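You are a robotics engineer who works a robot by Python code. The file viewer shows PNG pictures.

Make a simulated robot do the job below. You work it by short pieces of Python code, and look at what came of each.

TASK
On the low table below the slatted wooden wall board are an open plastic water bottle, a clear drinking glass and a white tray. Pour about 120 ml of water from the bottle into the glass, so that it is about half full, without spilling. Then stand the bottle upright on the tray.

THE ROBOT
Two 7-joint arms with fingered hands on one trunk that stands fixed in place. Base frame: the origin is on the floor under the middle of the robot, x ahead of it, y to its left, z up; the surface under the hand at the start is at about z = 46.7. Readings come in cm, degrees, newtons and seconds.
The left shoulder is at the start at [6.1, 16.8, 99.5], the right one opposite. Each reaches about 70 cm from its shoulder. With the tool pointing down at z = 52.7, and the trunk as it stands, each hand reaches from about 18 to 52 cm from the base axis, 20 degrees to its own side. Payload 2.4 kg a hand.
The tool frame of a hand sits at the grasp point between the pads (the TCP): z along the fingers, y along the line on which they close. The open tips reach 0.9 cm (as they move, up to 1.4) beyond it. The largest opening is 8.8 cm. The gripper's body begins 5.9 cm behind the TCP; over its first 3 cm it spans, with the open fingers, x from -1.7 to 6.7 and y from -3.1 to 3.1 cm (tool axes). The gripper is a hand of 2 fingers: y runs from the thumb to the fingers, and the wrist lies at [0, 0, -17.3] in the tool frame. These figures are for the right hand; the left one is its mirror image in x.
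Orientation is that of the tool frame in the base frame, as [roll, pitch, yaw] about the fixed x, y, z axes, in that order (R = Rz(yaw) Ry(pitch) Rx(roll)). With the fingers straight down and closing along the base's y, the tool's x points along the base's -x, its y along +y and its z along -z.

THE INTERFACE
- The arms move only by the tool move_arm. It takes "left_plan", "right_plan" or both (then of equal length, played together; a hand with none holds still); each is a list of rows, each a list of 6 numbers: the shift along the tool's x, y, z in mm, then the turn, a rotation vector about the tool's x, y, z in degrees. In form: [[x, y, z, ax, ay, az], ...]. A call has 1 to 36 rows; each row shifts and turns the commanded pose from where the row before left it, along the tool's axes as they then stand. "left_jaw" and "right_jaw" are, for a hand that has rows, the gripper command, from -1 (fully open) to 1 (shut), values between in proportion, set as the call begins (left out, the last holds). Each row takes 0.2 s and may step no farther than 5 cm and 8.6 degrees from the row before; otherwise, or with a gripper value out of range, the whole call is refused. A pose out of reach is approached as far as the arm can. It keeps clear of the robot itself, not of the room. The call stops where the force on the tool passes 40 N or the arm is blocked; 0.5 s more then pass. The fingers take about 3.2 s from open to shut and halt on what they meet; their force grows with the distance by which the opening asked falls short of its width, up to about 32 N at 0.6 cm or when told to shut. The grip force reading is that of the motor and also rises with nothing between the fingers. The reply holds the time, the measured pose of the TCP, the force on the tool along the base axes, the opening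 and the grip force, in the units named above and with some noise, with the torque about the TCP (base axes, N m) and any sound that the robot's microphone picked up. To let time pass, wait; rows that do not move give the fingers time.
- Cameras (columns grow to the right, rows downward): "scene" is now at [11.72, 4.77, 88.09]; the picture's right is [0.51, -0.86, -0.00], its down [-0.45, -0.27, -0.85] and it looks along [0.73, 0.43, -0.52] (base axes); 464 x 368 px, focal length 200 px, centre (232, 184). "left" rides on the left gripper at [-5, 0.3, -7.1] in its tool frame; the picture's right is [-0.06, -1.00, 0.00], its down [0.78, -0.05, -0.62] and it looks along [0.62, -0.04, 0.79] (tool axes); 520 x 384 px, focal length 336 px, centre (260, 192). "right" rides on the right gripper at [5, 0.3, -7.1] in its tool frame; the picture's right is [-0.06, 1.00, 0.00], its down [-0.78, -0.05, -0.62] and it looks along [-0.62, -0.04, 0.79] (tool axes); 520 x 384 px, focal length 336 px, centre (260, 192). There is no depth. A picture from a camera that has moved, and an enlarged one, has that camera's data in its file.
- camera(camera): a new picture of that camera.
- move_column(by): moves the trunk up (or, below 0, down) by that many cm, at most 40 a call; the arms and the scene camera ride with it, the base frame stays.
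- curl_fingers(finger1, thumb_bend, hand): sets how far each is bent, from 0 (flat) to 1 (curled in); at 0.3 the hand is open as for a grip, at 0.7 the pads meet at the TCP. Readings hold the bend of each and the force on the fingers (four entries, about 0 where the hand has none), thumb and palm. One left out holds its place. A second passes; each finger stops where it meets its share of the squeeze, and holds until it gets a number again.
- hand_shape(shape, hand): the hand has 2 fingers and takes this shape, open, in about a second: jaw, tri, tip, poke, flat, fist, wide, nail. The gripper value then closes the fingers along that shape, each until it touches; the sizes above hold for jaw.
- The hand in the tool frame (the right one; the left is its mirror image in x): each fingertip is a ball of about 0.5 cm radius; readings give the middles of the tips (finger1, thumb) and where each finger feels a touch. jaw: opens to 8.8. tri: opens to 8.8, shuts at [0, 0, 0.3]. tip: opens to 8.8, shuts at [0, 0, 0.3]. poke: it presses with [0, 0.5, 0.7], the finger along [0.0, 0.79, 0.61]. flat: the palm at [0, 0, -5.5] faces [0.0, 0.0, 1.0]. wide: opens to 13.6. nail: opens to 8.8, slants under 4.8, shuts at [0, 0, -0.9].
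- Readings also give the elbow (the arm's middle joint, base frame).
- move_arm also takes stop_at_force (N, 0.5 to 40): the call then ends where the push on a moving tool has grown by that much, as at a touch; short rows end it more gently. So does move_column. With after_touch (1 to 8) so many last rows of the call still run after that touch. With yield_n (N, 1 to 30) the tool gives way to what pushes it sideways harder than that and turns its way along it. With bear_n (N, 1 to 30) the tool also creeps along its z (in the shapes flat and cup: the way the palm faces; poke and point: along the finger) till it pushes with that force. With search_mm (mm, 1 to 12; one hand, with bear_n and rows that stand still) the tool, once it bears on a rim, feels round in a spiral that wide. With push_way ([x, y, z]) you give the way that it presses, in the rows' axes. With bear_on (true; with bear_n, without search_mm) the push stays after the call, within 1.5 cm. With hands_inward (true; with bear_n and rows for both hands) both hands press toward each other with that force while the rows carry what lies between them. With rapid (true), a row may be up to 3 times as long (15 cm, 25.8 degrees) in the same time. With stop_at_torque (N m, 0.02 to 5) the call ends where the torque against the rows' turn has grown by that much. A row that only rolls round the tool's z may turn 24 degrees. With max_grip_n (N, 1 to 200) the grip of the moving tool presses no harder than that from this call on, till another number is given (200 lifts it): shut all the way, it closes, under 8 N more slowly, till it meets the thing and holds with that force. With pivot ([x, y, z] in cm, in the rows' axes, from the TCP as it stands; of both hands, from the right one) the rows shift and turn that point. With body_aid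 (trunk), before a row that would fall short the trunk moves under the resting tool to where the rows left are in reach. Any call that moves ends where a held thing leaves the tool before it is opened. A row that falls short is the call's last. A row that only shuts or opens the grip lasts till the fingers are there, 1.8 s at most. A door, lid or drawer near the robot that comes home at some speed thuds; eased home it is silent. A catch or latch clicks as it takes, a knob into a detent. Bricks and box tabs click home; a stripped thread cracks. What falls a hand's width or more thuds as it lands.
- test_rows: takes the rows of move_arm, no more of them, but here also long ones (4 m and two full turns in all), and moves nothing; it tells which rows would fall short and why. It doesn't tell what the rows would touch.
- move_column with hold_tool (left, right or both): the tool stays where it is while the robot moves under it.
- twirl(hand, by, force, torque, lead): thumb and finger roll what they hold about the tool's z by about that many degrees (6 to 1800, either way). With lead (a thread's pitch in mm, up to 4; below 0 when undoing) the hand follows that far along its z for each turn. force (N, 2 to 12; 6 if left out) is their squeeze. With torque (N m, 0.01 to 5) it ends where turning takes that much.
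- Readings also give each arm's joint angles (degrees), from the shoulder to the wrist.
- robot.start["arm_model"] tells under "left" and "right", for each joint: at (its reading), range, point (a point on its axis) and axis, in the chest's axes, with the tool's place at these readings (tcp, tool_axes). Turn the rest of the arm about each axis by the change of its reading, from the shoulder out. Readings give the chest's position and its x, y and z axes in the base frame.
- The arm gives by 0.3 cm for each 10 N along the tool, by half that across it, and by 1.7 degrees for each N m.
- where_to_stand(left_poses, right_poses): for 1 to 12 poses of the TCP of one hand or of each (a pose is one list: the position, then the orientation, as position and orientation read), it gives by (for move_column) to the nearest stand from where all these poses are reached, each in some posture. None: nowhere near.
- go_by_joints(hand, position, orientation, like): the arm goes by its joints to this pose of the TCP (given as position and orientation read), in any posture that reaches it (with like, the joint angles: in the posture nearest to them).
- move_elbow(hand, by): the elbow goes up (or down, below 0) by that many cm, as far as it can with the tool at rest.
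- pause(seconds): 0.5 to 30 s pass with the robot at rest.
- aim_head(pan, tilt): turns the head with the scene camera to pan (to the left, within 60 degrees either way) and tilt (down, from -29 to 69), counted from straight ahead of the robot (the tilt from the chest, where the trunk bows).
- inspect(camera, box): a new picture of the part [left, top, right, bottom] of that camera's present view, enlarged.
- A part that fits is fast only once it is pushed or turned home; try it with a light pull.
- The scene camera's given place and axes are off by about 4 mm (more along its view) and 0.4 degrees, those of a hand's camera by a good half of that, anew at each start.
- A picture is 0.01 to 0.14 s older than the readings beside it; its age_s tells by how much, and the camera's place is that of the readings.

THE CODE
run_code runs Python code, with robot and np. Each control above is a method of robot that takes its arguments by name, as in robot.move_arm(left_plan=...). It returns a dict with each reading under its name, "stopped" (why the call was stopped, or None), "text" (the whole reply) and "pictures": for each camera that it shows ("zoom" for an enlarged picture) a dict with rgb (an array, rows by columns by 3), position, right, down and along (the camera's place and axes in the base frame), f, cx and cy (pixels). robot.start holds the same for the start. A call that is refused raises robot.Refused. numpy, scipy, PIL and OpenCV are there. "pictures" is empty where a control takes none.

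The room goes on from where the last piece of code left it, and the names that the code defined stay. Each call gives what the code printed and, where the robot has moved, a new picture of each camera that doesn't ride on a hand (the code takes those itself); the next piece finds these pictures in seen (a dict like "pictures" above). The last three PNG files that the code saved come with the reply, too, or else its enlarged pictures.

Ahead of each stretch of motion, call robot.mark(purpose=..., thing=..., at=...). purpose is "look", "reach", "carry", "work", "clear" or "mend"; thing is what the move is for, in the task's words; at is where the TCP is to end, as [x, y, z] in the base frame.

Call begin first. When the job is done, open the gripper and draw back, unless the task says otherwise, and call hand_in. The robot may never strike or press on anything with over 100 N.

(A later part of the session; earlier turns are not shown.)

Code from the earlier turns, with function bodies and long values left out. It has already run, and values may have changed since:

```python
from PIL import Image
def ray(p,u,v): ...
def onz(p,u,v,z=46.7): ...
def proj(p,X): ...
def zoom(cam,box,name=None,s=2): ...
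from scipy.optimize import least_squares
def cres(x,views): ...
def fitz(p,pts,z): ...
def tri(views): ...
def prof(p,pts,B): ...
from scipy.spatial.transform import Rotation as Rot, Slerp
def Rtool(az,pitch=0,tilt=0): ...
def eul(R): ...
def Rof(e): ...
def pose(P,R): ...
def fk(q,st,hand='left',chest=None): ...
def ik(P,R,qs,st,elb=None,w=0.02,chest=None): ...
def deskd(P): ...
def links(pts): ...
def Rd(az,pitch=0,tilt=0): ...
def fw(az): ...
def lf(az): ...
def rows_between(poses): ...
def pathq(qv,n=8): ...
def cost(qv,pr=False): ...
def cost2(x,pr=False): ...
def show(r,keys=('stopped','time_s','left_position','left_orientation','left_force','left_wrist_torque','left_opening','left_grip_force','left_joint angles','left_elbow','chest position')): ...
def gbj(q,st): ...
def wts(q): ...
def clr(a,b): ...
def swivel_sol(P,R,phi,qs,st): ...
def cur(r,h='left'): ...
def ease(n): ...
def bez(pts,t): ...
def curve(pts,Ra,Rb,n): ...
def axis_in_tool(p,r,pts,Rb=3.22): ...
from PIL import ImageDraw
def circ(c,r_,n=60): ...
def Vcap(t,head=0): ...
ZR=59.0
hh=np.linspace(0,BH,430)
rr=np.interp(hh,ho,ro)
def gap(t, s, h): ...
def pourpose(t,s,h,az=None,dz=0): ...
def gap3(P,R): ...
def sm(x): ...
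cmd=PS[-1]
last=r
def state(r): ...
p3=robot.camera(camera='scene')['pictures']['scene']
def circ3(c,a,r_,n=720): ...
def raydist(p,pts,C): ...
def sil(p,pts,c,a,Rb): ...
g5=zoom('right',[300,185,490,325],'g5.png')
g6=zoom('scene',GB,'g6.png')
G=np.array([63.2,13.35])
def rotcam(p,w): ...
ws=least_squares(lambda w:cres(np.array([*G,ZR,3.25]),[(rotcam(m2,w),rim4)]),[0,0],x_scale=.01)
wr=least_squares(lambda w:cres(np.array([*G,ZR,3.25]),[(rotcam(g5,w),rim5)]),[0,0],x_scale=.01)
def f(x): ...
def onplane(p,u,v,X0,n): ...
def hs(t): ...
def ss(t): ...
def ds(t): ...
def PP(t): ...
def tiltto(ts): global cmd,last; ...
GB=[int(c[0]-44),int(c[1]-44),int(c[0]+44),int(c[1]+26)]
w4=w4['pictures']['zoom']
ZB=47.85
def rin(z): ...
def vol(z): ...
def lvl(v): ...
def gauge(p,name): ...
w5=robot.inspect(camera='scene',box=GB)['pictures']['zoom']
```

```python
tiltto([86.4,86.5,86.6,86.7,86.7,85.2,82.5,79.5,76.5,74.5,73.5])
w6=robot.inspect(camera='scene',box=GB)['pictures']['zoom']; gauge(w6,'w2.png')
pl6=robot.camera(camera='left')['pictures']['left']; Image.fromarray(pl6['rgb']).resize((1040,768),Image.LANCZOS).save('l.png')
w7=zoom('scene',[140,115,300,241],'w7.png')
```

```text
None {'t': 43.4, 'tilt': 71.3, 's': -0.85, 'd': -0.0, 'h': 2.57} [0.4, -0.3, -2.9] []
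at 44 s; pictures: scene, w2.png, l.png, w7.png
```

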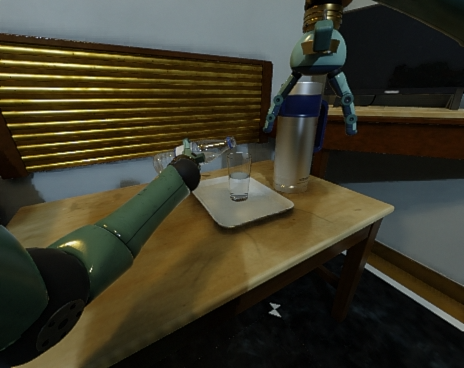

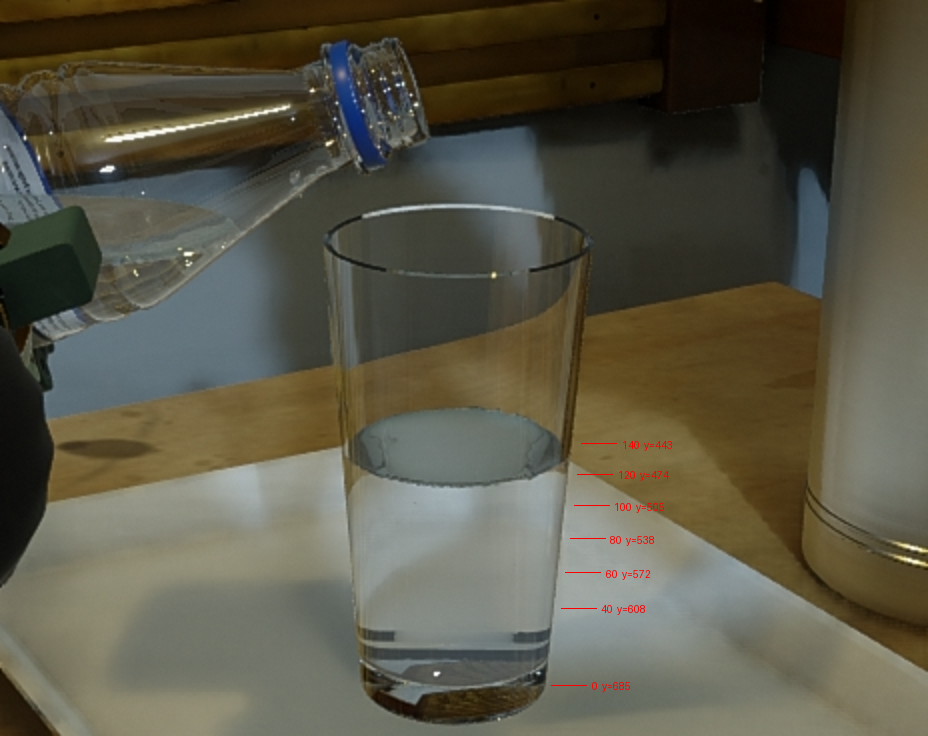

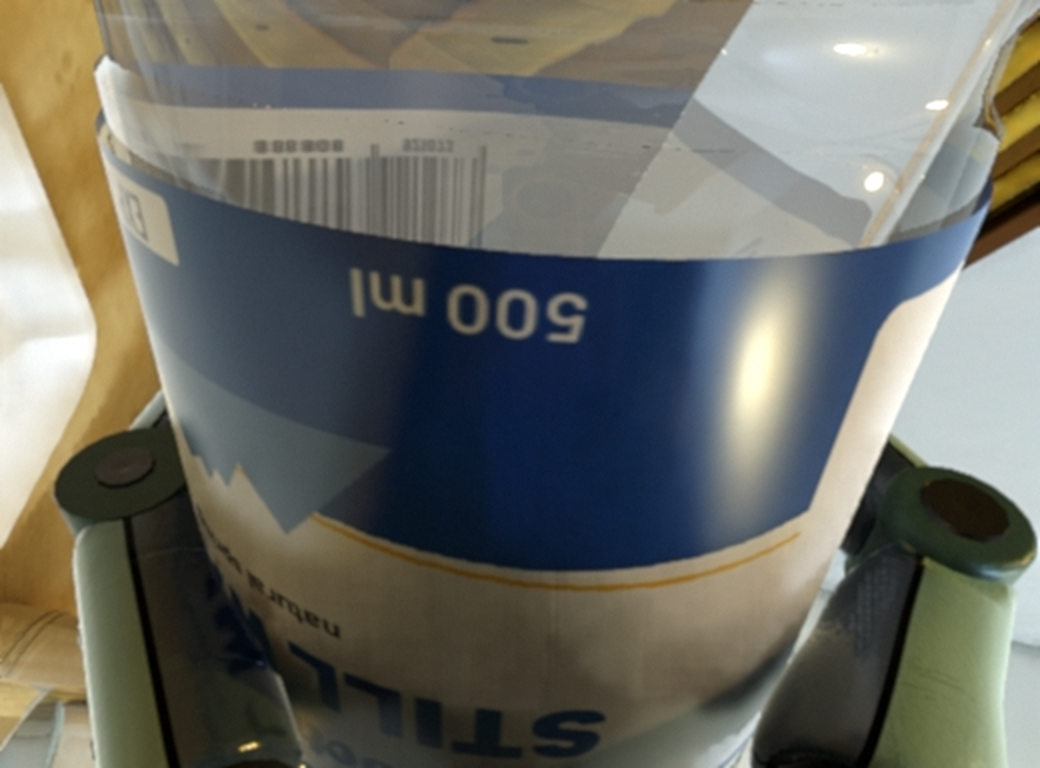

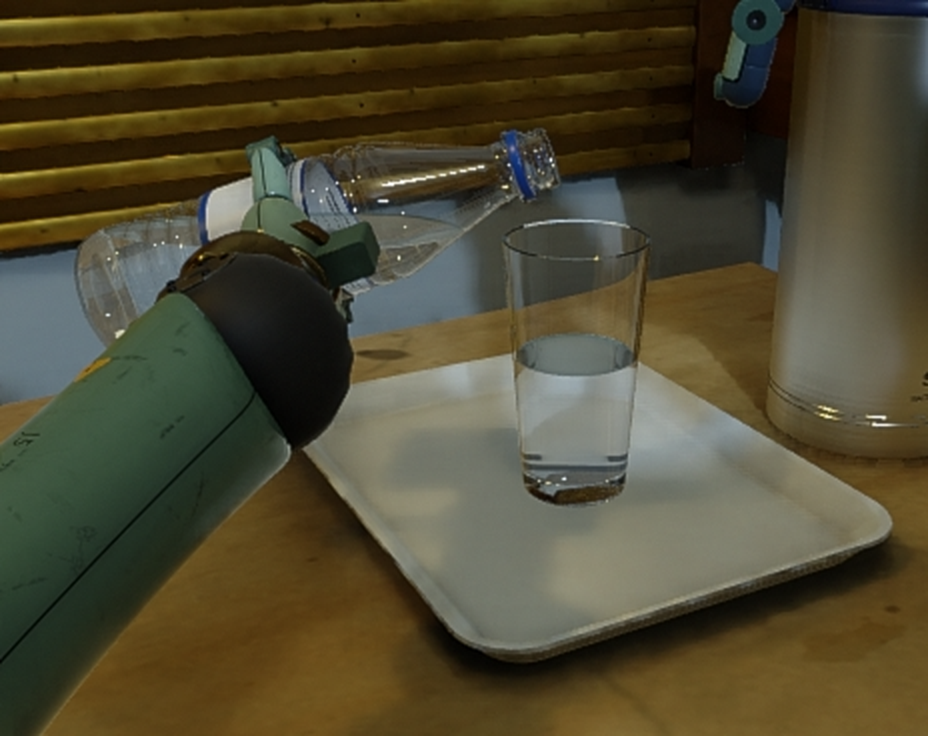

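```python
c2=proj(p3,[*G,50.6]); v1=zoom('scene',[int(c2[0]-24),int(c2[1]-19),int(c2[0]+24),int(c2[1]+19)],'v1.png')
v2=zoom('right',[335,188,465,284],'v2.png')
Image.fromarray(g6['rgb']).crop((156,270,296,368)).resize((1120,784),Image.LANCZOS).save('v0.png')
```

```text
at 44 s; pictures: v1.png, v2.png, v0.png
```

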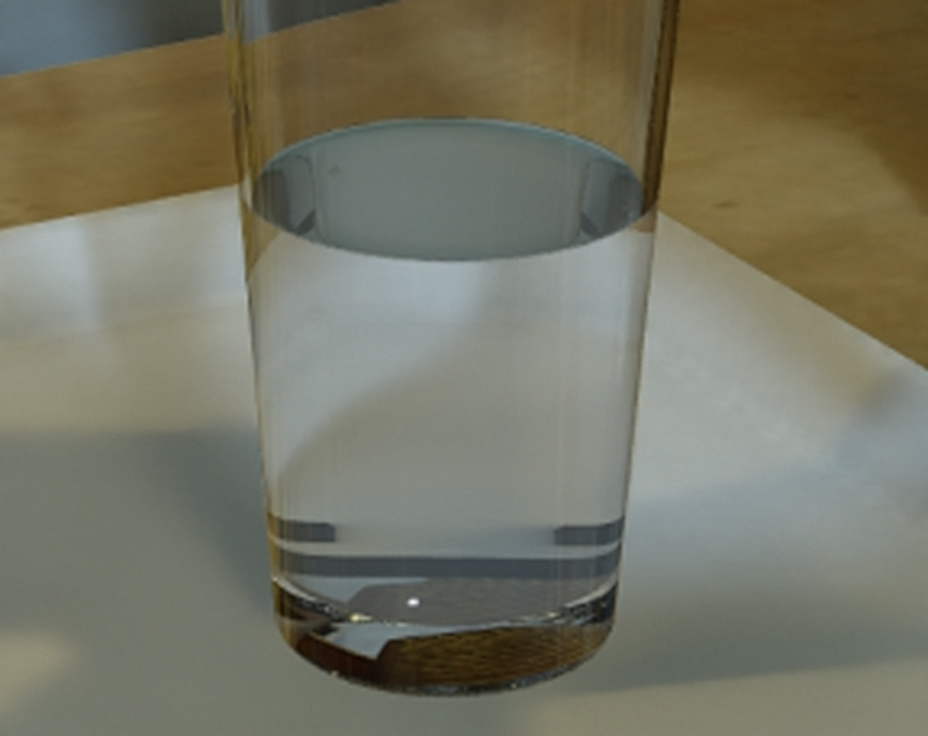

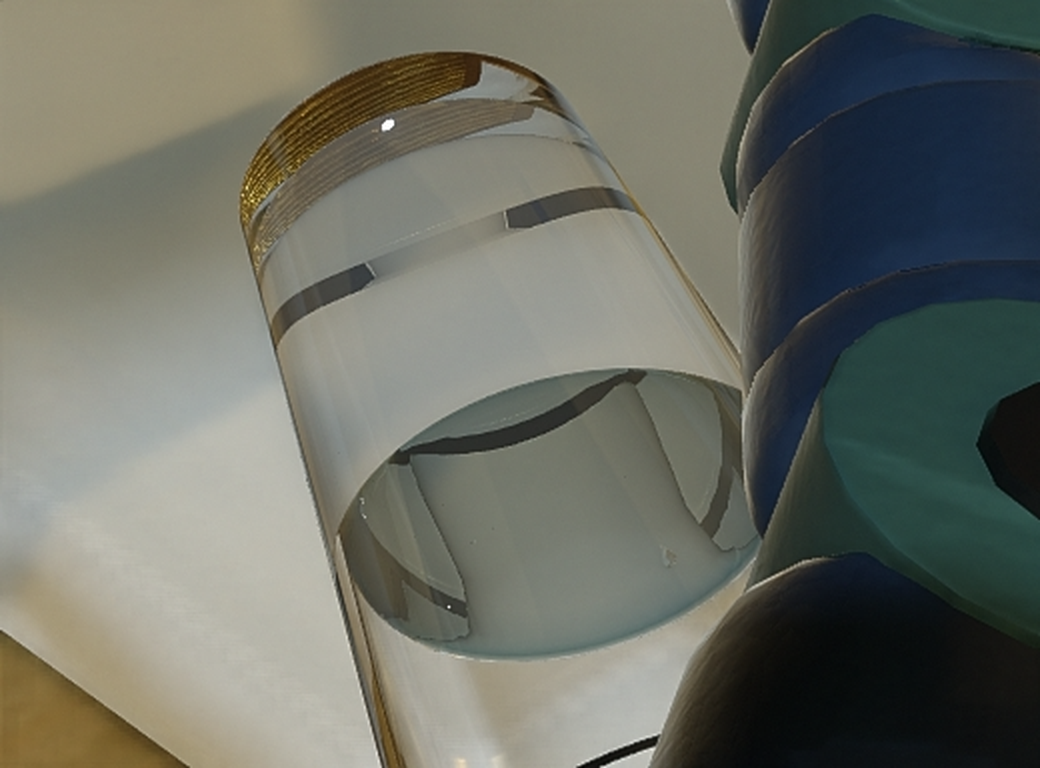

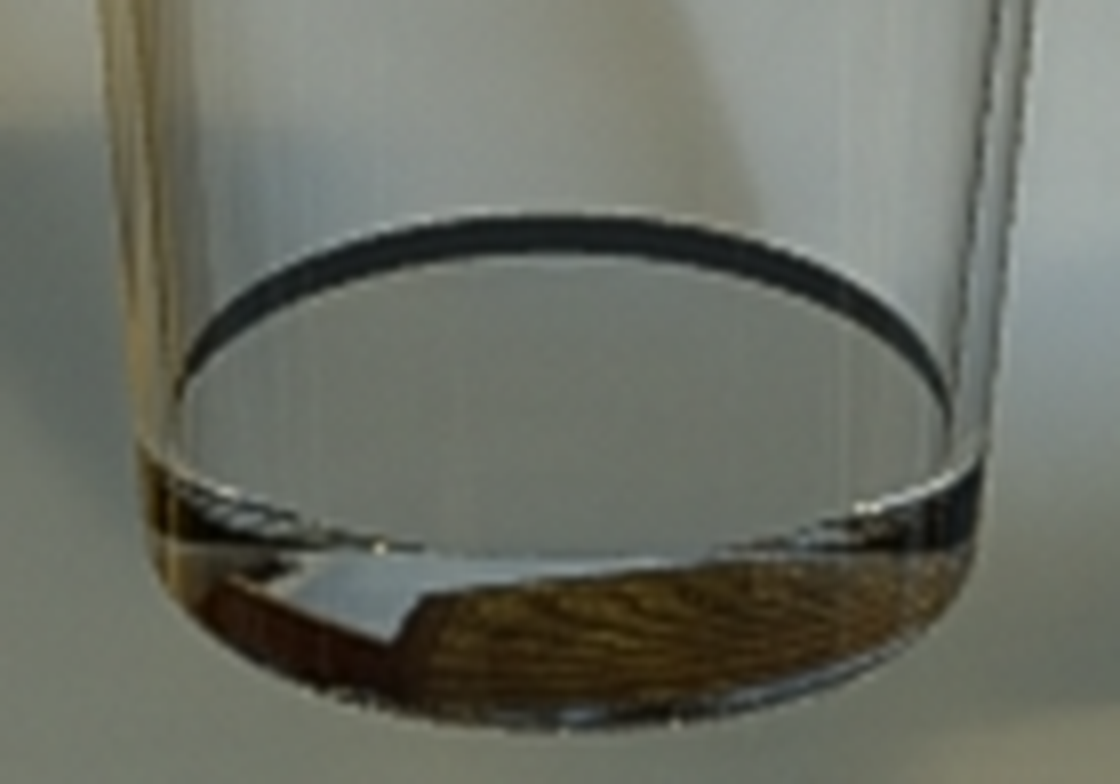

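```python
def fitzr(p,pts,z0):
    s=least_squares(lambda x:cres(np.array([*G,x[0],x[1]]),[(p,pts)]),[z0,2.6]); return s.x,np.std(s.fun)
a1=fitzr(rotcam(v1,ws.x),np.array([(252,195),(280,153),(350,128),(450,117),(550,130),(620,160),(644,198),(600,238),(530,255),(450,260),(370,255),(290,232)])/2,53.6)
a2=fitzr(rotcam(v2,wr.x),np.array([(343,545),(385,460),(470,403),(560,374),(640,369),(720,382),(745,570),(670,625),(590,651),(520,659),(440,650),(375,615)])/2,53.6)
fb=np.array([(180,410),(260,318),(400,268),(560,253),(720,270),(860,325),(948,425),(800,535),(560,578),(330,535)])/8+[156,270]
a3=fitzr(rotcam(g6,ws.x),fb,47.9)
a4=fitzr(rotcam(g5,wr.x),np.array([(368,185),(400,227),(460,240),(530,222),(580,175),(590,130),(560,92),(490,88),(420,118)])/2,47.9)
print(a1,a2,a3,a4)
for (zw,rw),(zb,rb) in ((a1[0],a3[0]),(a2[0],a4[0])):
    rb=rw-(zw-zb)*0.075
    print(np.pi*(zw-zb)/3*(rw*rw+rw*rb+rb*rb), np.pi*(ZR-zb)/3*(3.16**2+3.16*rb+rb*rb))
print(axis_in_tool(pl6,last,[(98,130),(128,270),(160,385),(992,200),(950,310),(888,435)],3.25))
```

```text
(array([53.5 ,  2.76]), np.float64(0.04303247155786194)) (array([53.5 ,  2.76]), np.float64(0.027536825840183955)) (array([47.64,  2.17]), np.float64(0.06703454572507088)) (array([47.7 ,  2.21]), np.float64(0.11668090670127065))
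118.81443899007255 269.9205747983614
118.20928761646844 269.1651233608427
(array([ 0.03, -1.47,  0.  , -0.  ]), array([ 0.06, -1.76,  0.01, -0.11]))
at 44 s; pictures: none, as the robot has not moved
```

```python
a_t=np.array([1,0.015,-0.09]); a_t/=np.linalg.norm(a_t); c_t=np.array([0,0.06,-1.76]); HB=9.65
T=np.array([54.9,12.3]); ZT=46.9
def placepose(zb,az=0):
    R=Rd(az); a=R@a_t; w=np.cross(a,[0,0,1]); R=Rot.from_rotvec(w/np.linalg.norm(w)*np.arccos(a[2])).as_matrix()@R
    return np.r_[T,zb]-R@(c_t-HB*a_t),R
def gap4(P,R):
    base=P+R@(c_t-HB*a_t); a=R@a_t
    pts=np.concatenate([circ([*G,ZR-k],3.35-0.07*k) for k in range(0,12)])
    h=(pts-base)@a; rad=np.linalg.norm(pts-base-h[:,None]*a,axis=1)
    fing=np.array([[0,2.5,.33],[0,3.7,-1],[0,3.7,-3],[0,-2.9,.33],[0,-3.8,-1]])@R.T+P
    return np.hypot(h[:,None]-hh,rad[:,None]-rr).min(), np.linalg.norm(pts[:,None]-fing,axis=2).min()-.8, base[2]-3.25*np.sqrt(max(1-a[2]**2,0))
Pe,Re=placepose(ZT+2.2); N=24
sl=Slerp([0,1],Rot.from_matrix([cmd[1],Re]))
ctrl=[cmd[0],cmd[0]+[-0.7,0.5,3],np.array([54,21,61]),Pe]
PS=[cmd]+[(bez(ctrl,sm(i/N)),sl(sm(i/16)).as_matrix()) for i in range(1,N+1)]
gs=np.array([gap4(*p_) for p_ in PS]); print(np.c_[[p_[0] for p_ in PS],gs])
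rows=rows_between(PS); t=robot.test_rows(left_plan=rows+rows_between([PS[-1],placepose(ZT-.5)]))['text']; print(t)
if 'every row' in t and gs[3:,0].min()>1.3 and gs[:,1].min()>1.2 and gs[:,2].min()>48.9:
    robot.mark(purpose='carry',thing='water bottle',at=placepose(ZT)[0].tolist())
    r=robot.move_arm(left_plan=rows); last=r; cmd=PS[-1]; show(r)
    pl7=robot.camera(camera='left')['pictures']['left']; Image.fromarray(pl7['rgb']).resize((1040,768),Image.LANCZOS).save('l.png')
    w8=zoom('scene',[150,110,310,236],'w7.png')
    pr3=robot.camera(camera='right')['pictures']['right']; Image.fromarray(pr3['rgb']).resize((1040,768),Image.LANCZOS).save('r.png')
```

```text
[[61.93 25.66 59.56  1.38  6.99 53.5 ]
 [61.92 25.67 59.6   1.52  6.95 53.44]
 [61.89 25.68 59.73  1.91  6.84 53.26]
 [61.81 25.69 59.92  2.46  6.69 53.  ]
 [61.68 25.68 60.15  3.1   6.47 52.68]
 [61.48 25.62 60.4   3.73  6.13 52.33]
 [61.19 25.49 60.64  4.35  5.78 52.  ]
 [60.82 25.27 60.86  4.83  5.37 51.7 ]
 [60.36 24.95 61.04  5.19  4.99 51.47]
 [59.83 24.5  61.15  5.45  4.66 51.31]
 [59.24 23.94 61.2   5.49  4.43 51.22]
 [58.64 23.25 61.19  5.3   4.28 51.18]
 [58.04 22.44 61.1   4.97  4.19 51.17]
 [57.47 21.52 60.95  4.56  3.96 51.16]
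 [56.98 20.52 60.75  4.14  3.66 51.1 ]
 [56.58 19.45 60.5   3.73  3.36 50.97]
 [56.3  18.34 60.23  3.37  3.08 50.74]
 [56.13 17.23 59.94  3.02  2.86 50.45]
 [56.07 16.15 59.64  2.7   2.72 50.15]
 [56.11 15.13 59.36  2.41  2.68 49.87]
 [56.22 14.22 59.11  2.18  2.7  49.62]
 [56.36 13.45 58.9   1.99  2.79 49.41]
 [56.51 12.86 58.73  1.86  2.68 49.24]
 [56.61 12.49 58.63  1.8   2.47 49.14]
 [56.65 12.36 58.59  1.77  2.4  49.1 ]]
every row is in reach
left fingertips at the last pose, as now bent (base frame): [[56.9, 9.9, 55.8], [56.8, 15.2, 55.8]]
{'stopped': None, 'time_s': 49.3, 'left_position': [56.48, 12.54, 58.6], 'left_orientation': [170.3, -85.0, 9.4], 'left_force': [0.2, 0.3, -2.4], 'left_wrist_torque': [0.01, -0.05, 0.0], 'left_opening': 4.22, 'left_grip_force': 15.3, 'left_joint angles': [22.3, -3.7, -5.6, 103.2, -15.3, -22.1, -77.8], 'left_elbow': [14.32, 14.8, 55.35], 'chest position': [8.39, -0.01, 82.73]}
at 49 s; pictures: scene, l.png, w7.png, r.png
```

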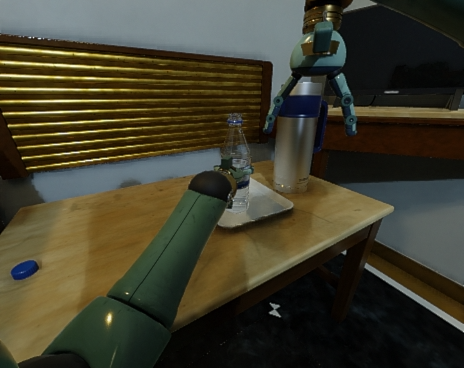

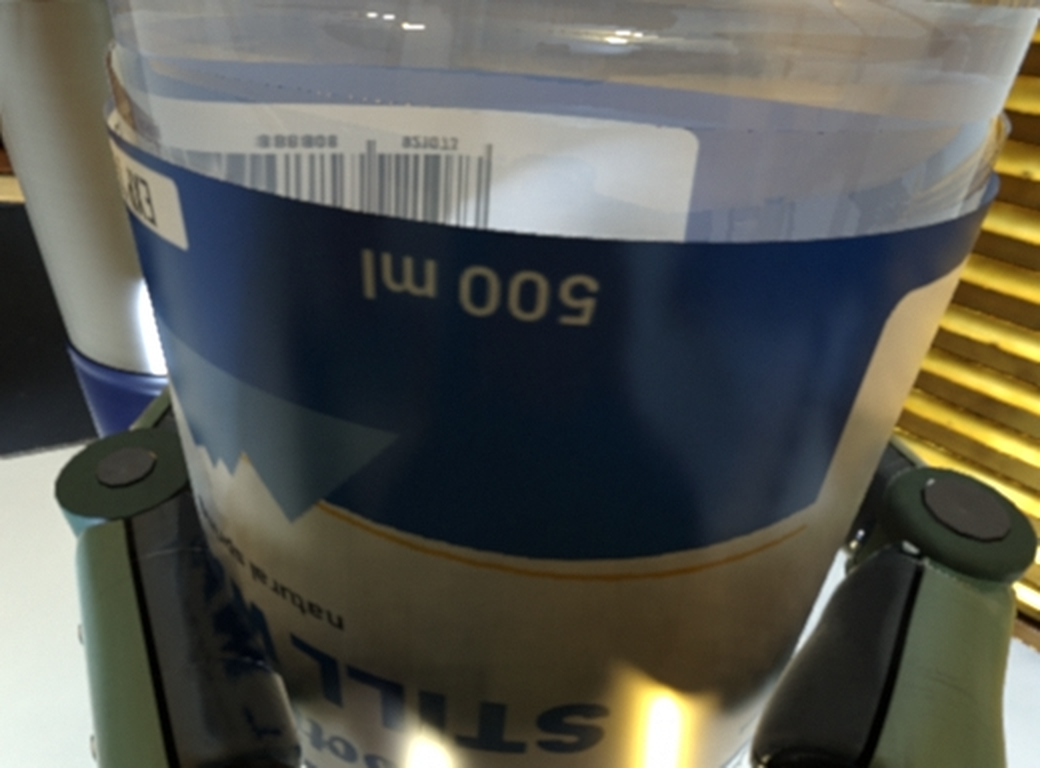

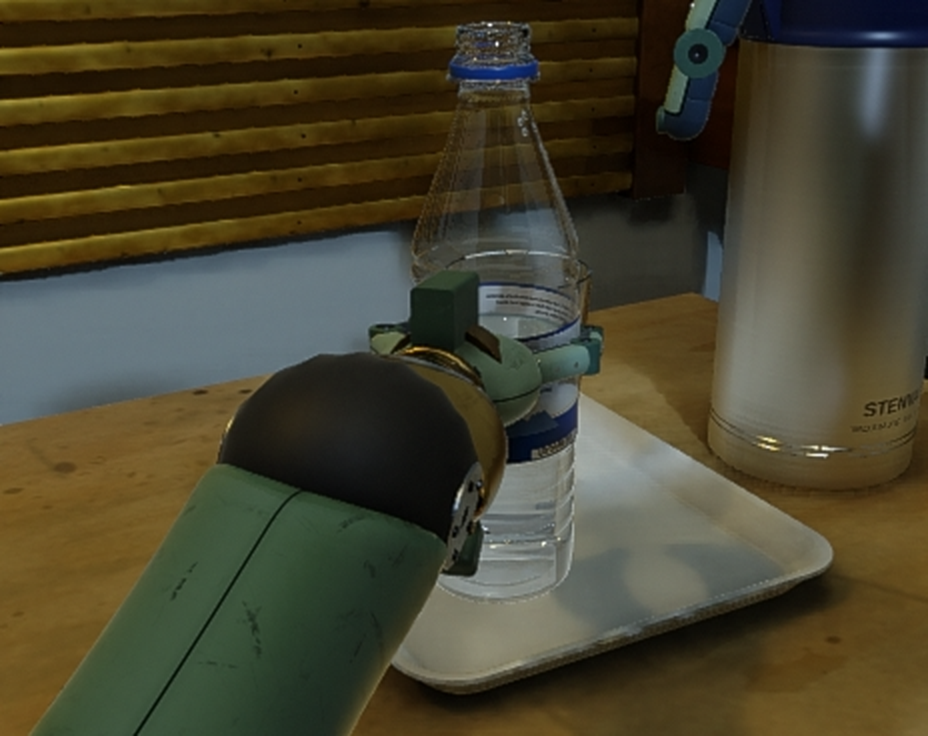

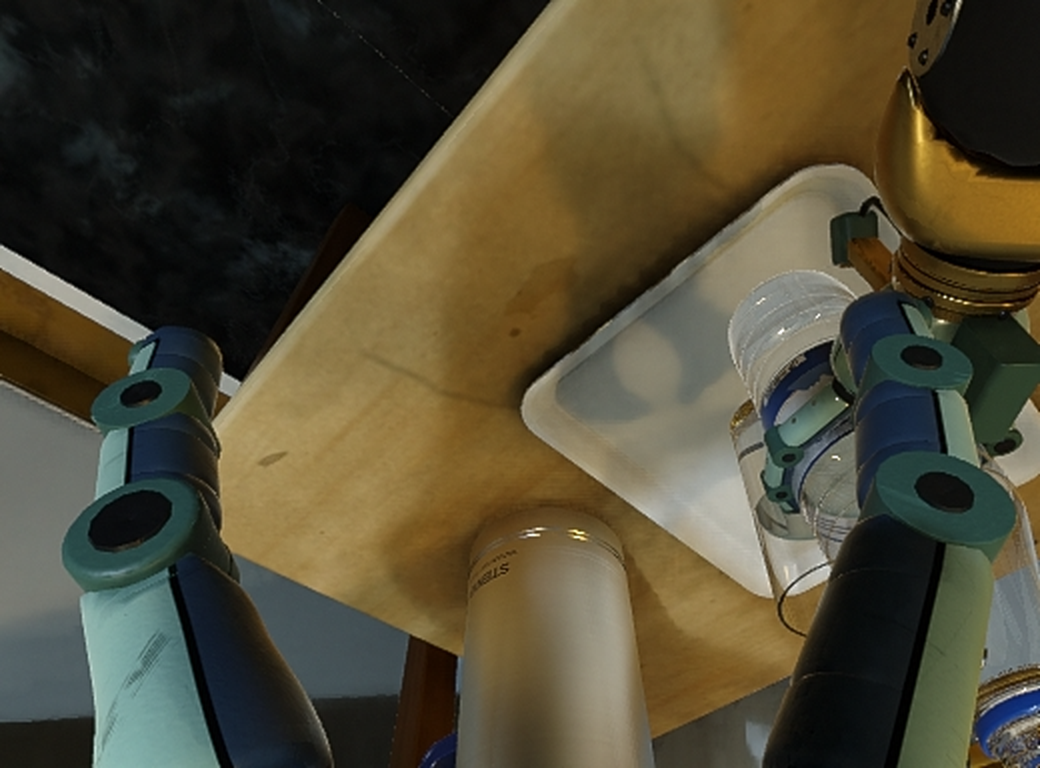

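```python
ax=axis_in_tool(pl7,last,[(106,130),(136,270),(167,385),(997,200),(954,310),(895,432)],3.25)[1]; P,R=cur(last)
a=R@np.array([1,ax[2],ax[3]]); print(ax*100,a*100, P+R@np.array([0,ax[0],ax[1]])-HB*a)
fb1=fitz(rotcam(w8,ws.x),np.array([(445,592),(470,600),(500,603),(535,598),(562,582)])/2,49.3); fb2=fitz(rotcam(pr3,wr.x),np.array([(728,330),(740,300),(770,277),(805,270),(835,277),(857,293)])/2,49.5)
print(fb1,fb2)
if np.hypot(a[0],a[1])<0.05 and np.linalg.norm(fb2[0][:2]-T)<0.9:
    PS=[cmd]+[(cmd[0]+[0,0,-d],cmd[1]) for d in (0.4,0.9,1.3,1.6,1.85,2.05,2.25,2.45,2.65,2.85,3.05)]
    robot.mark(purpose='carry',thing='water bottle',at=placepose(ZT)[0].tolist())
    r=robot.move_arm(left_plan=rows_between(PS),stop_at_force=2.8); last=r; show(r)
    w9=zoom('scene',[150,110,310,236],'w7.png'); w10=zoom('right',[320,70,520,218],'r.png')
```

```text
[  13.57 -170.2     1.02  -11.99] [ -3.35   0.48 100.66] [55.11 12.37 49.03]
(array([53.84, 11.99,  2.9 ]), np.float64(0.013268785944238725)) (array([54.83, 11.99,  3.08]), np.float64(0.06934619754441841))
{'stopped': "stopped in row 6 (left hand): the force on the tool changed by as much as was asked; the commanded pose now lies on the row's line, as far along as the tool got", 'time_s': 51.1, 'left_position': [56.59, 12.51, 56.84], 'left_orientation': [170.2, -85.0, 9.6], 'left_force': [-0.2, 0.4, -1.3], 'left_wrist_torque': [-0.02, -0.05, 0.01], 'left_opening': 4.22, 'left_grip_force': 14.8, 'left_joint angles': [21.9, -4.1, -4.8, 99.7, -16.2, -18.3, -77.2], 'left_elbow': [14.17, 14.58, 55.51], 'chest position': [8.38, -0.02, 82.73]}
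at 51 s; pictures: scene, w7.png, r.png
```

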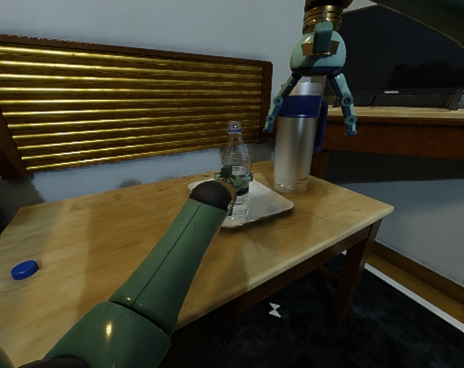

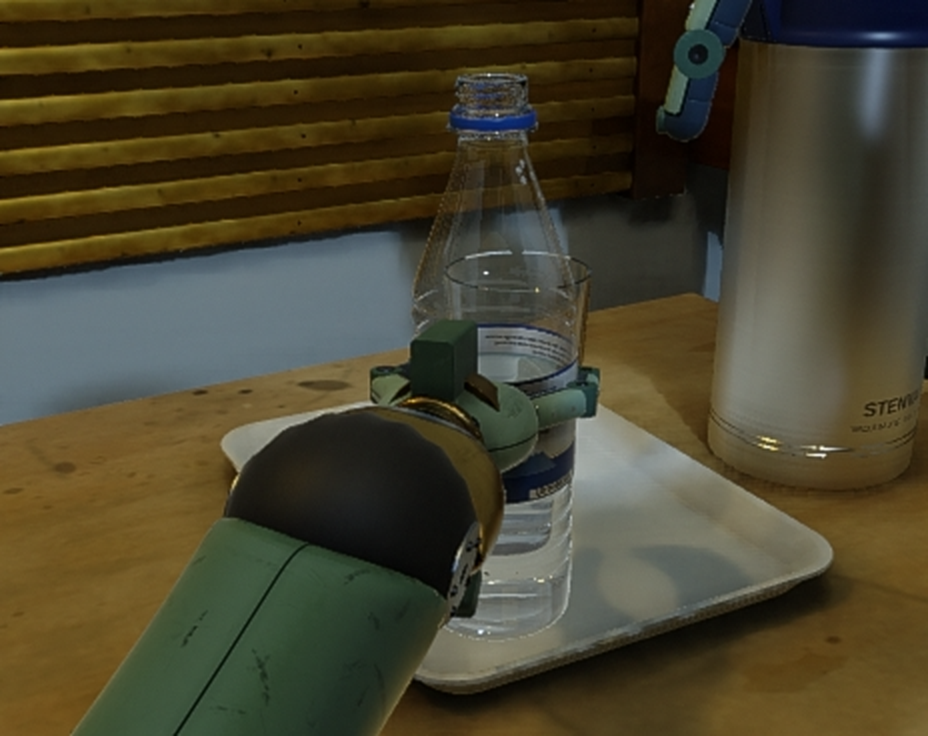

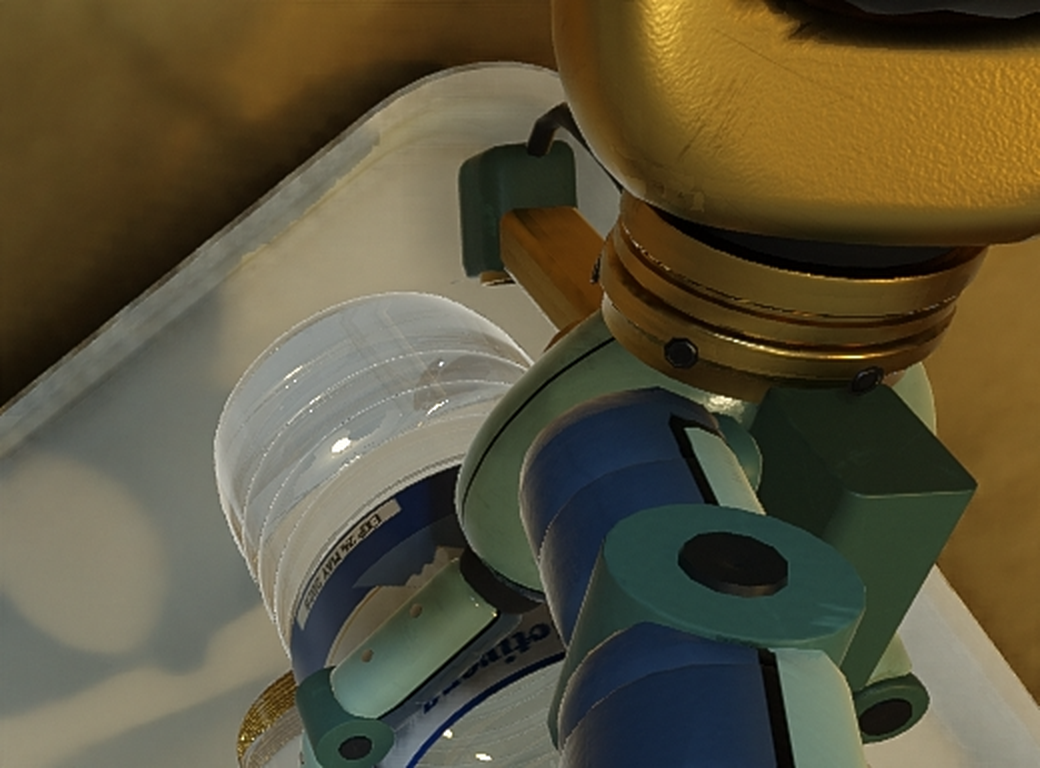

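```python
P,R=cur(last)
Pe=P+np.array([-11,3.5,3.5])
robot.mark(purpose='clear',thing='water bottle',at=Pe.tolist())
r=robot.move_arm(left_plan=[[-0.8,0,0,0,0,0]]+[[0]*6]*6,left_jaw=-1); show(r); print(r['left_finger forces']); last=r
if r['left_opening']>7.8 and max(r['left_finger forces'])<1.0:
    P,R=cur(r); PS=curve([P,P+[-6,0,0.3],P+[-9,0,1],Pe],R,R,10); rows=rows_between(PS)
    t=robot.test_rows(left_plan=rows)['text']; print(t)
    if 'every row' in t:
        r=robot.move_arm(left_plan=rows); show(r); last=r
w11=zoom('scene',[150,110,310,236],'w7.png'); w12=zoom('right',[180,60,520,384],'r.png')
```

```text
{'stopped': None, 'time_s': 53.5, 'left_position': [56.5, 12.47, 56.62], 'left_orientation': [170.4, -85.0, 9.2], 'left_force': [0.2, 0.4, 0.5], 'left_wrist_torque': [0.01, 0.02, -0.01], 'left_opening': 8.78, 'left_grip_force': 0.1, 'left_joint angles': [21.8, -4.2, -4.8, 99.5, -16.3, -18.1, -77.2], 'left_elbow': [14.17, 14.58, 55.51], 'chest position': [8.37, -0.02, 82.74]}
[0.1, 0.1, 0.0, 0.0, 0.2, 0.1]
every row is in reach
left fingertips at the last pose, as now bent (base frame): [[45.9, 10.9, 60.5], [46.0, 20.9, 60.3]]
{'stopped': None, 'time_s': 56.1, 'left_position': [45.58, 16.12, 60.52], 'left_orientation': [169.8, -85.1, 9.9], 'left_force': [-0.4, 0.2, -0.9], 'left_wrist_torque': [-0.01, -0.01, 0.0], 'left_opening': 8.78, 'left_grip_force': 0.1, 'left_joint angles': [0.6, 10.4, -7.6, 129.6, -20.6, -27.8, -62.4], 'left_elbow': [4.14, 21.54, 56.2], 'chest position': [8.3, 0.03, 82.92]}
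at 56 s; pictures: scene, w7.png, r.png
```

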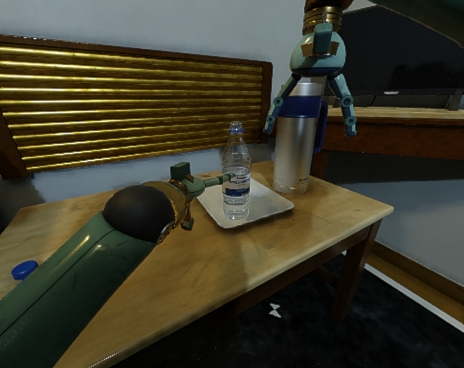

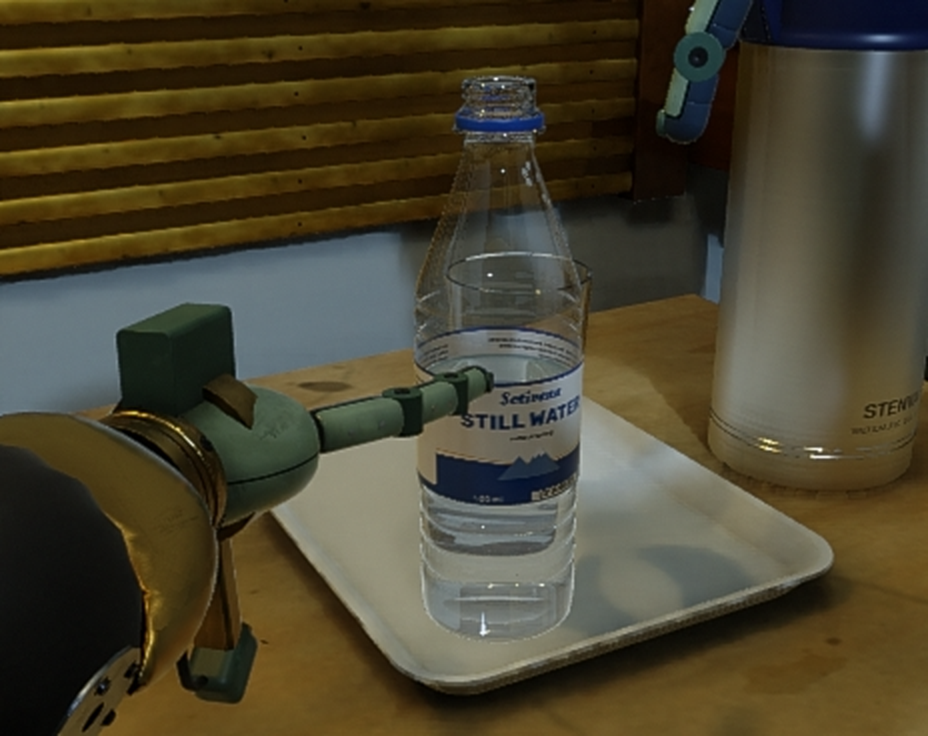

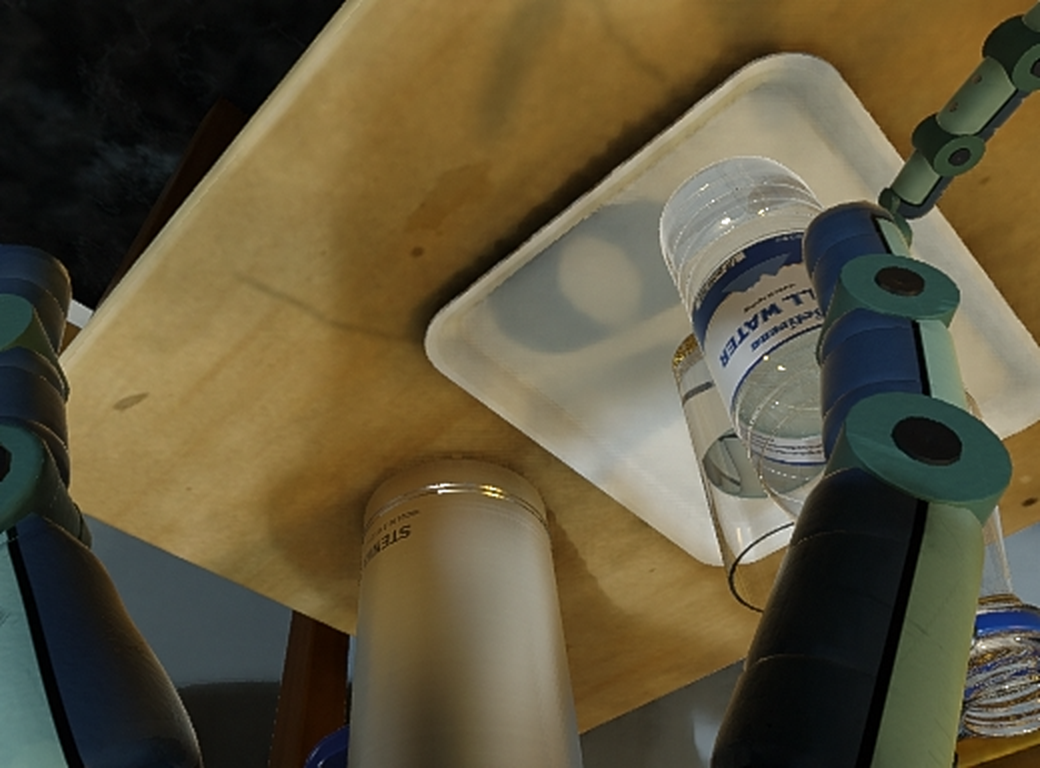

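Request:
hand_in()

```text
Handed in.
```

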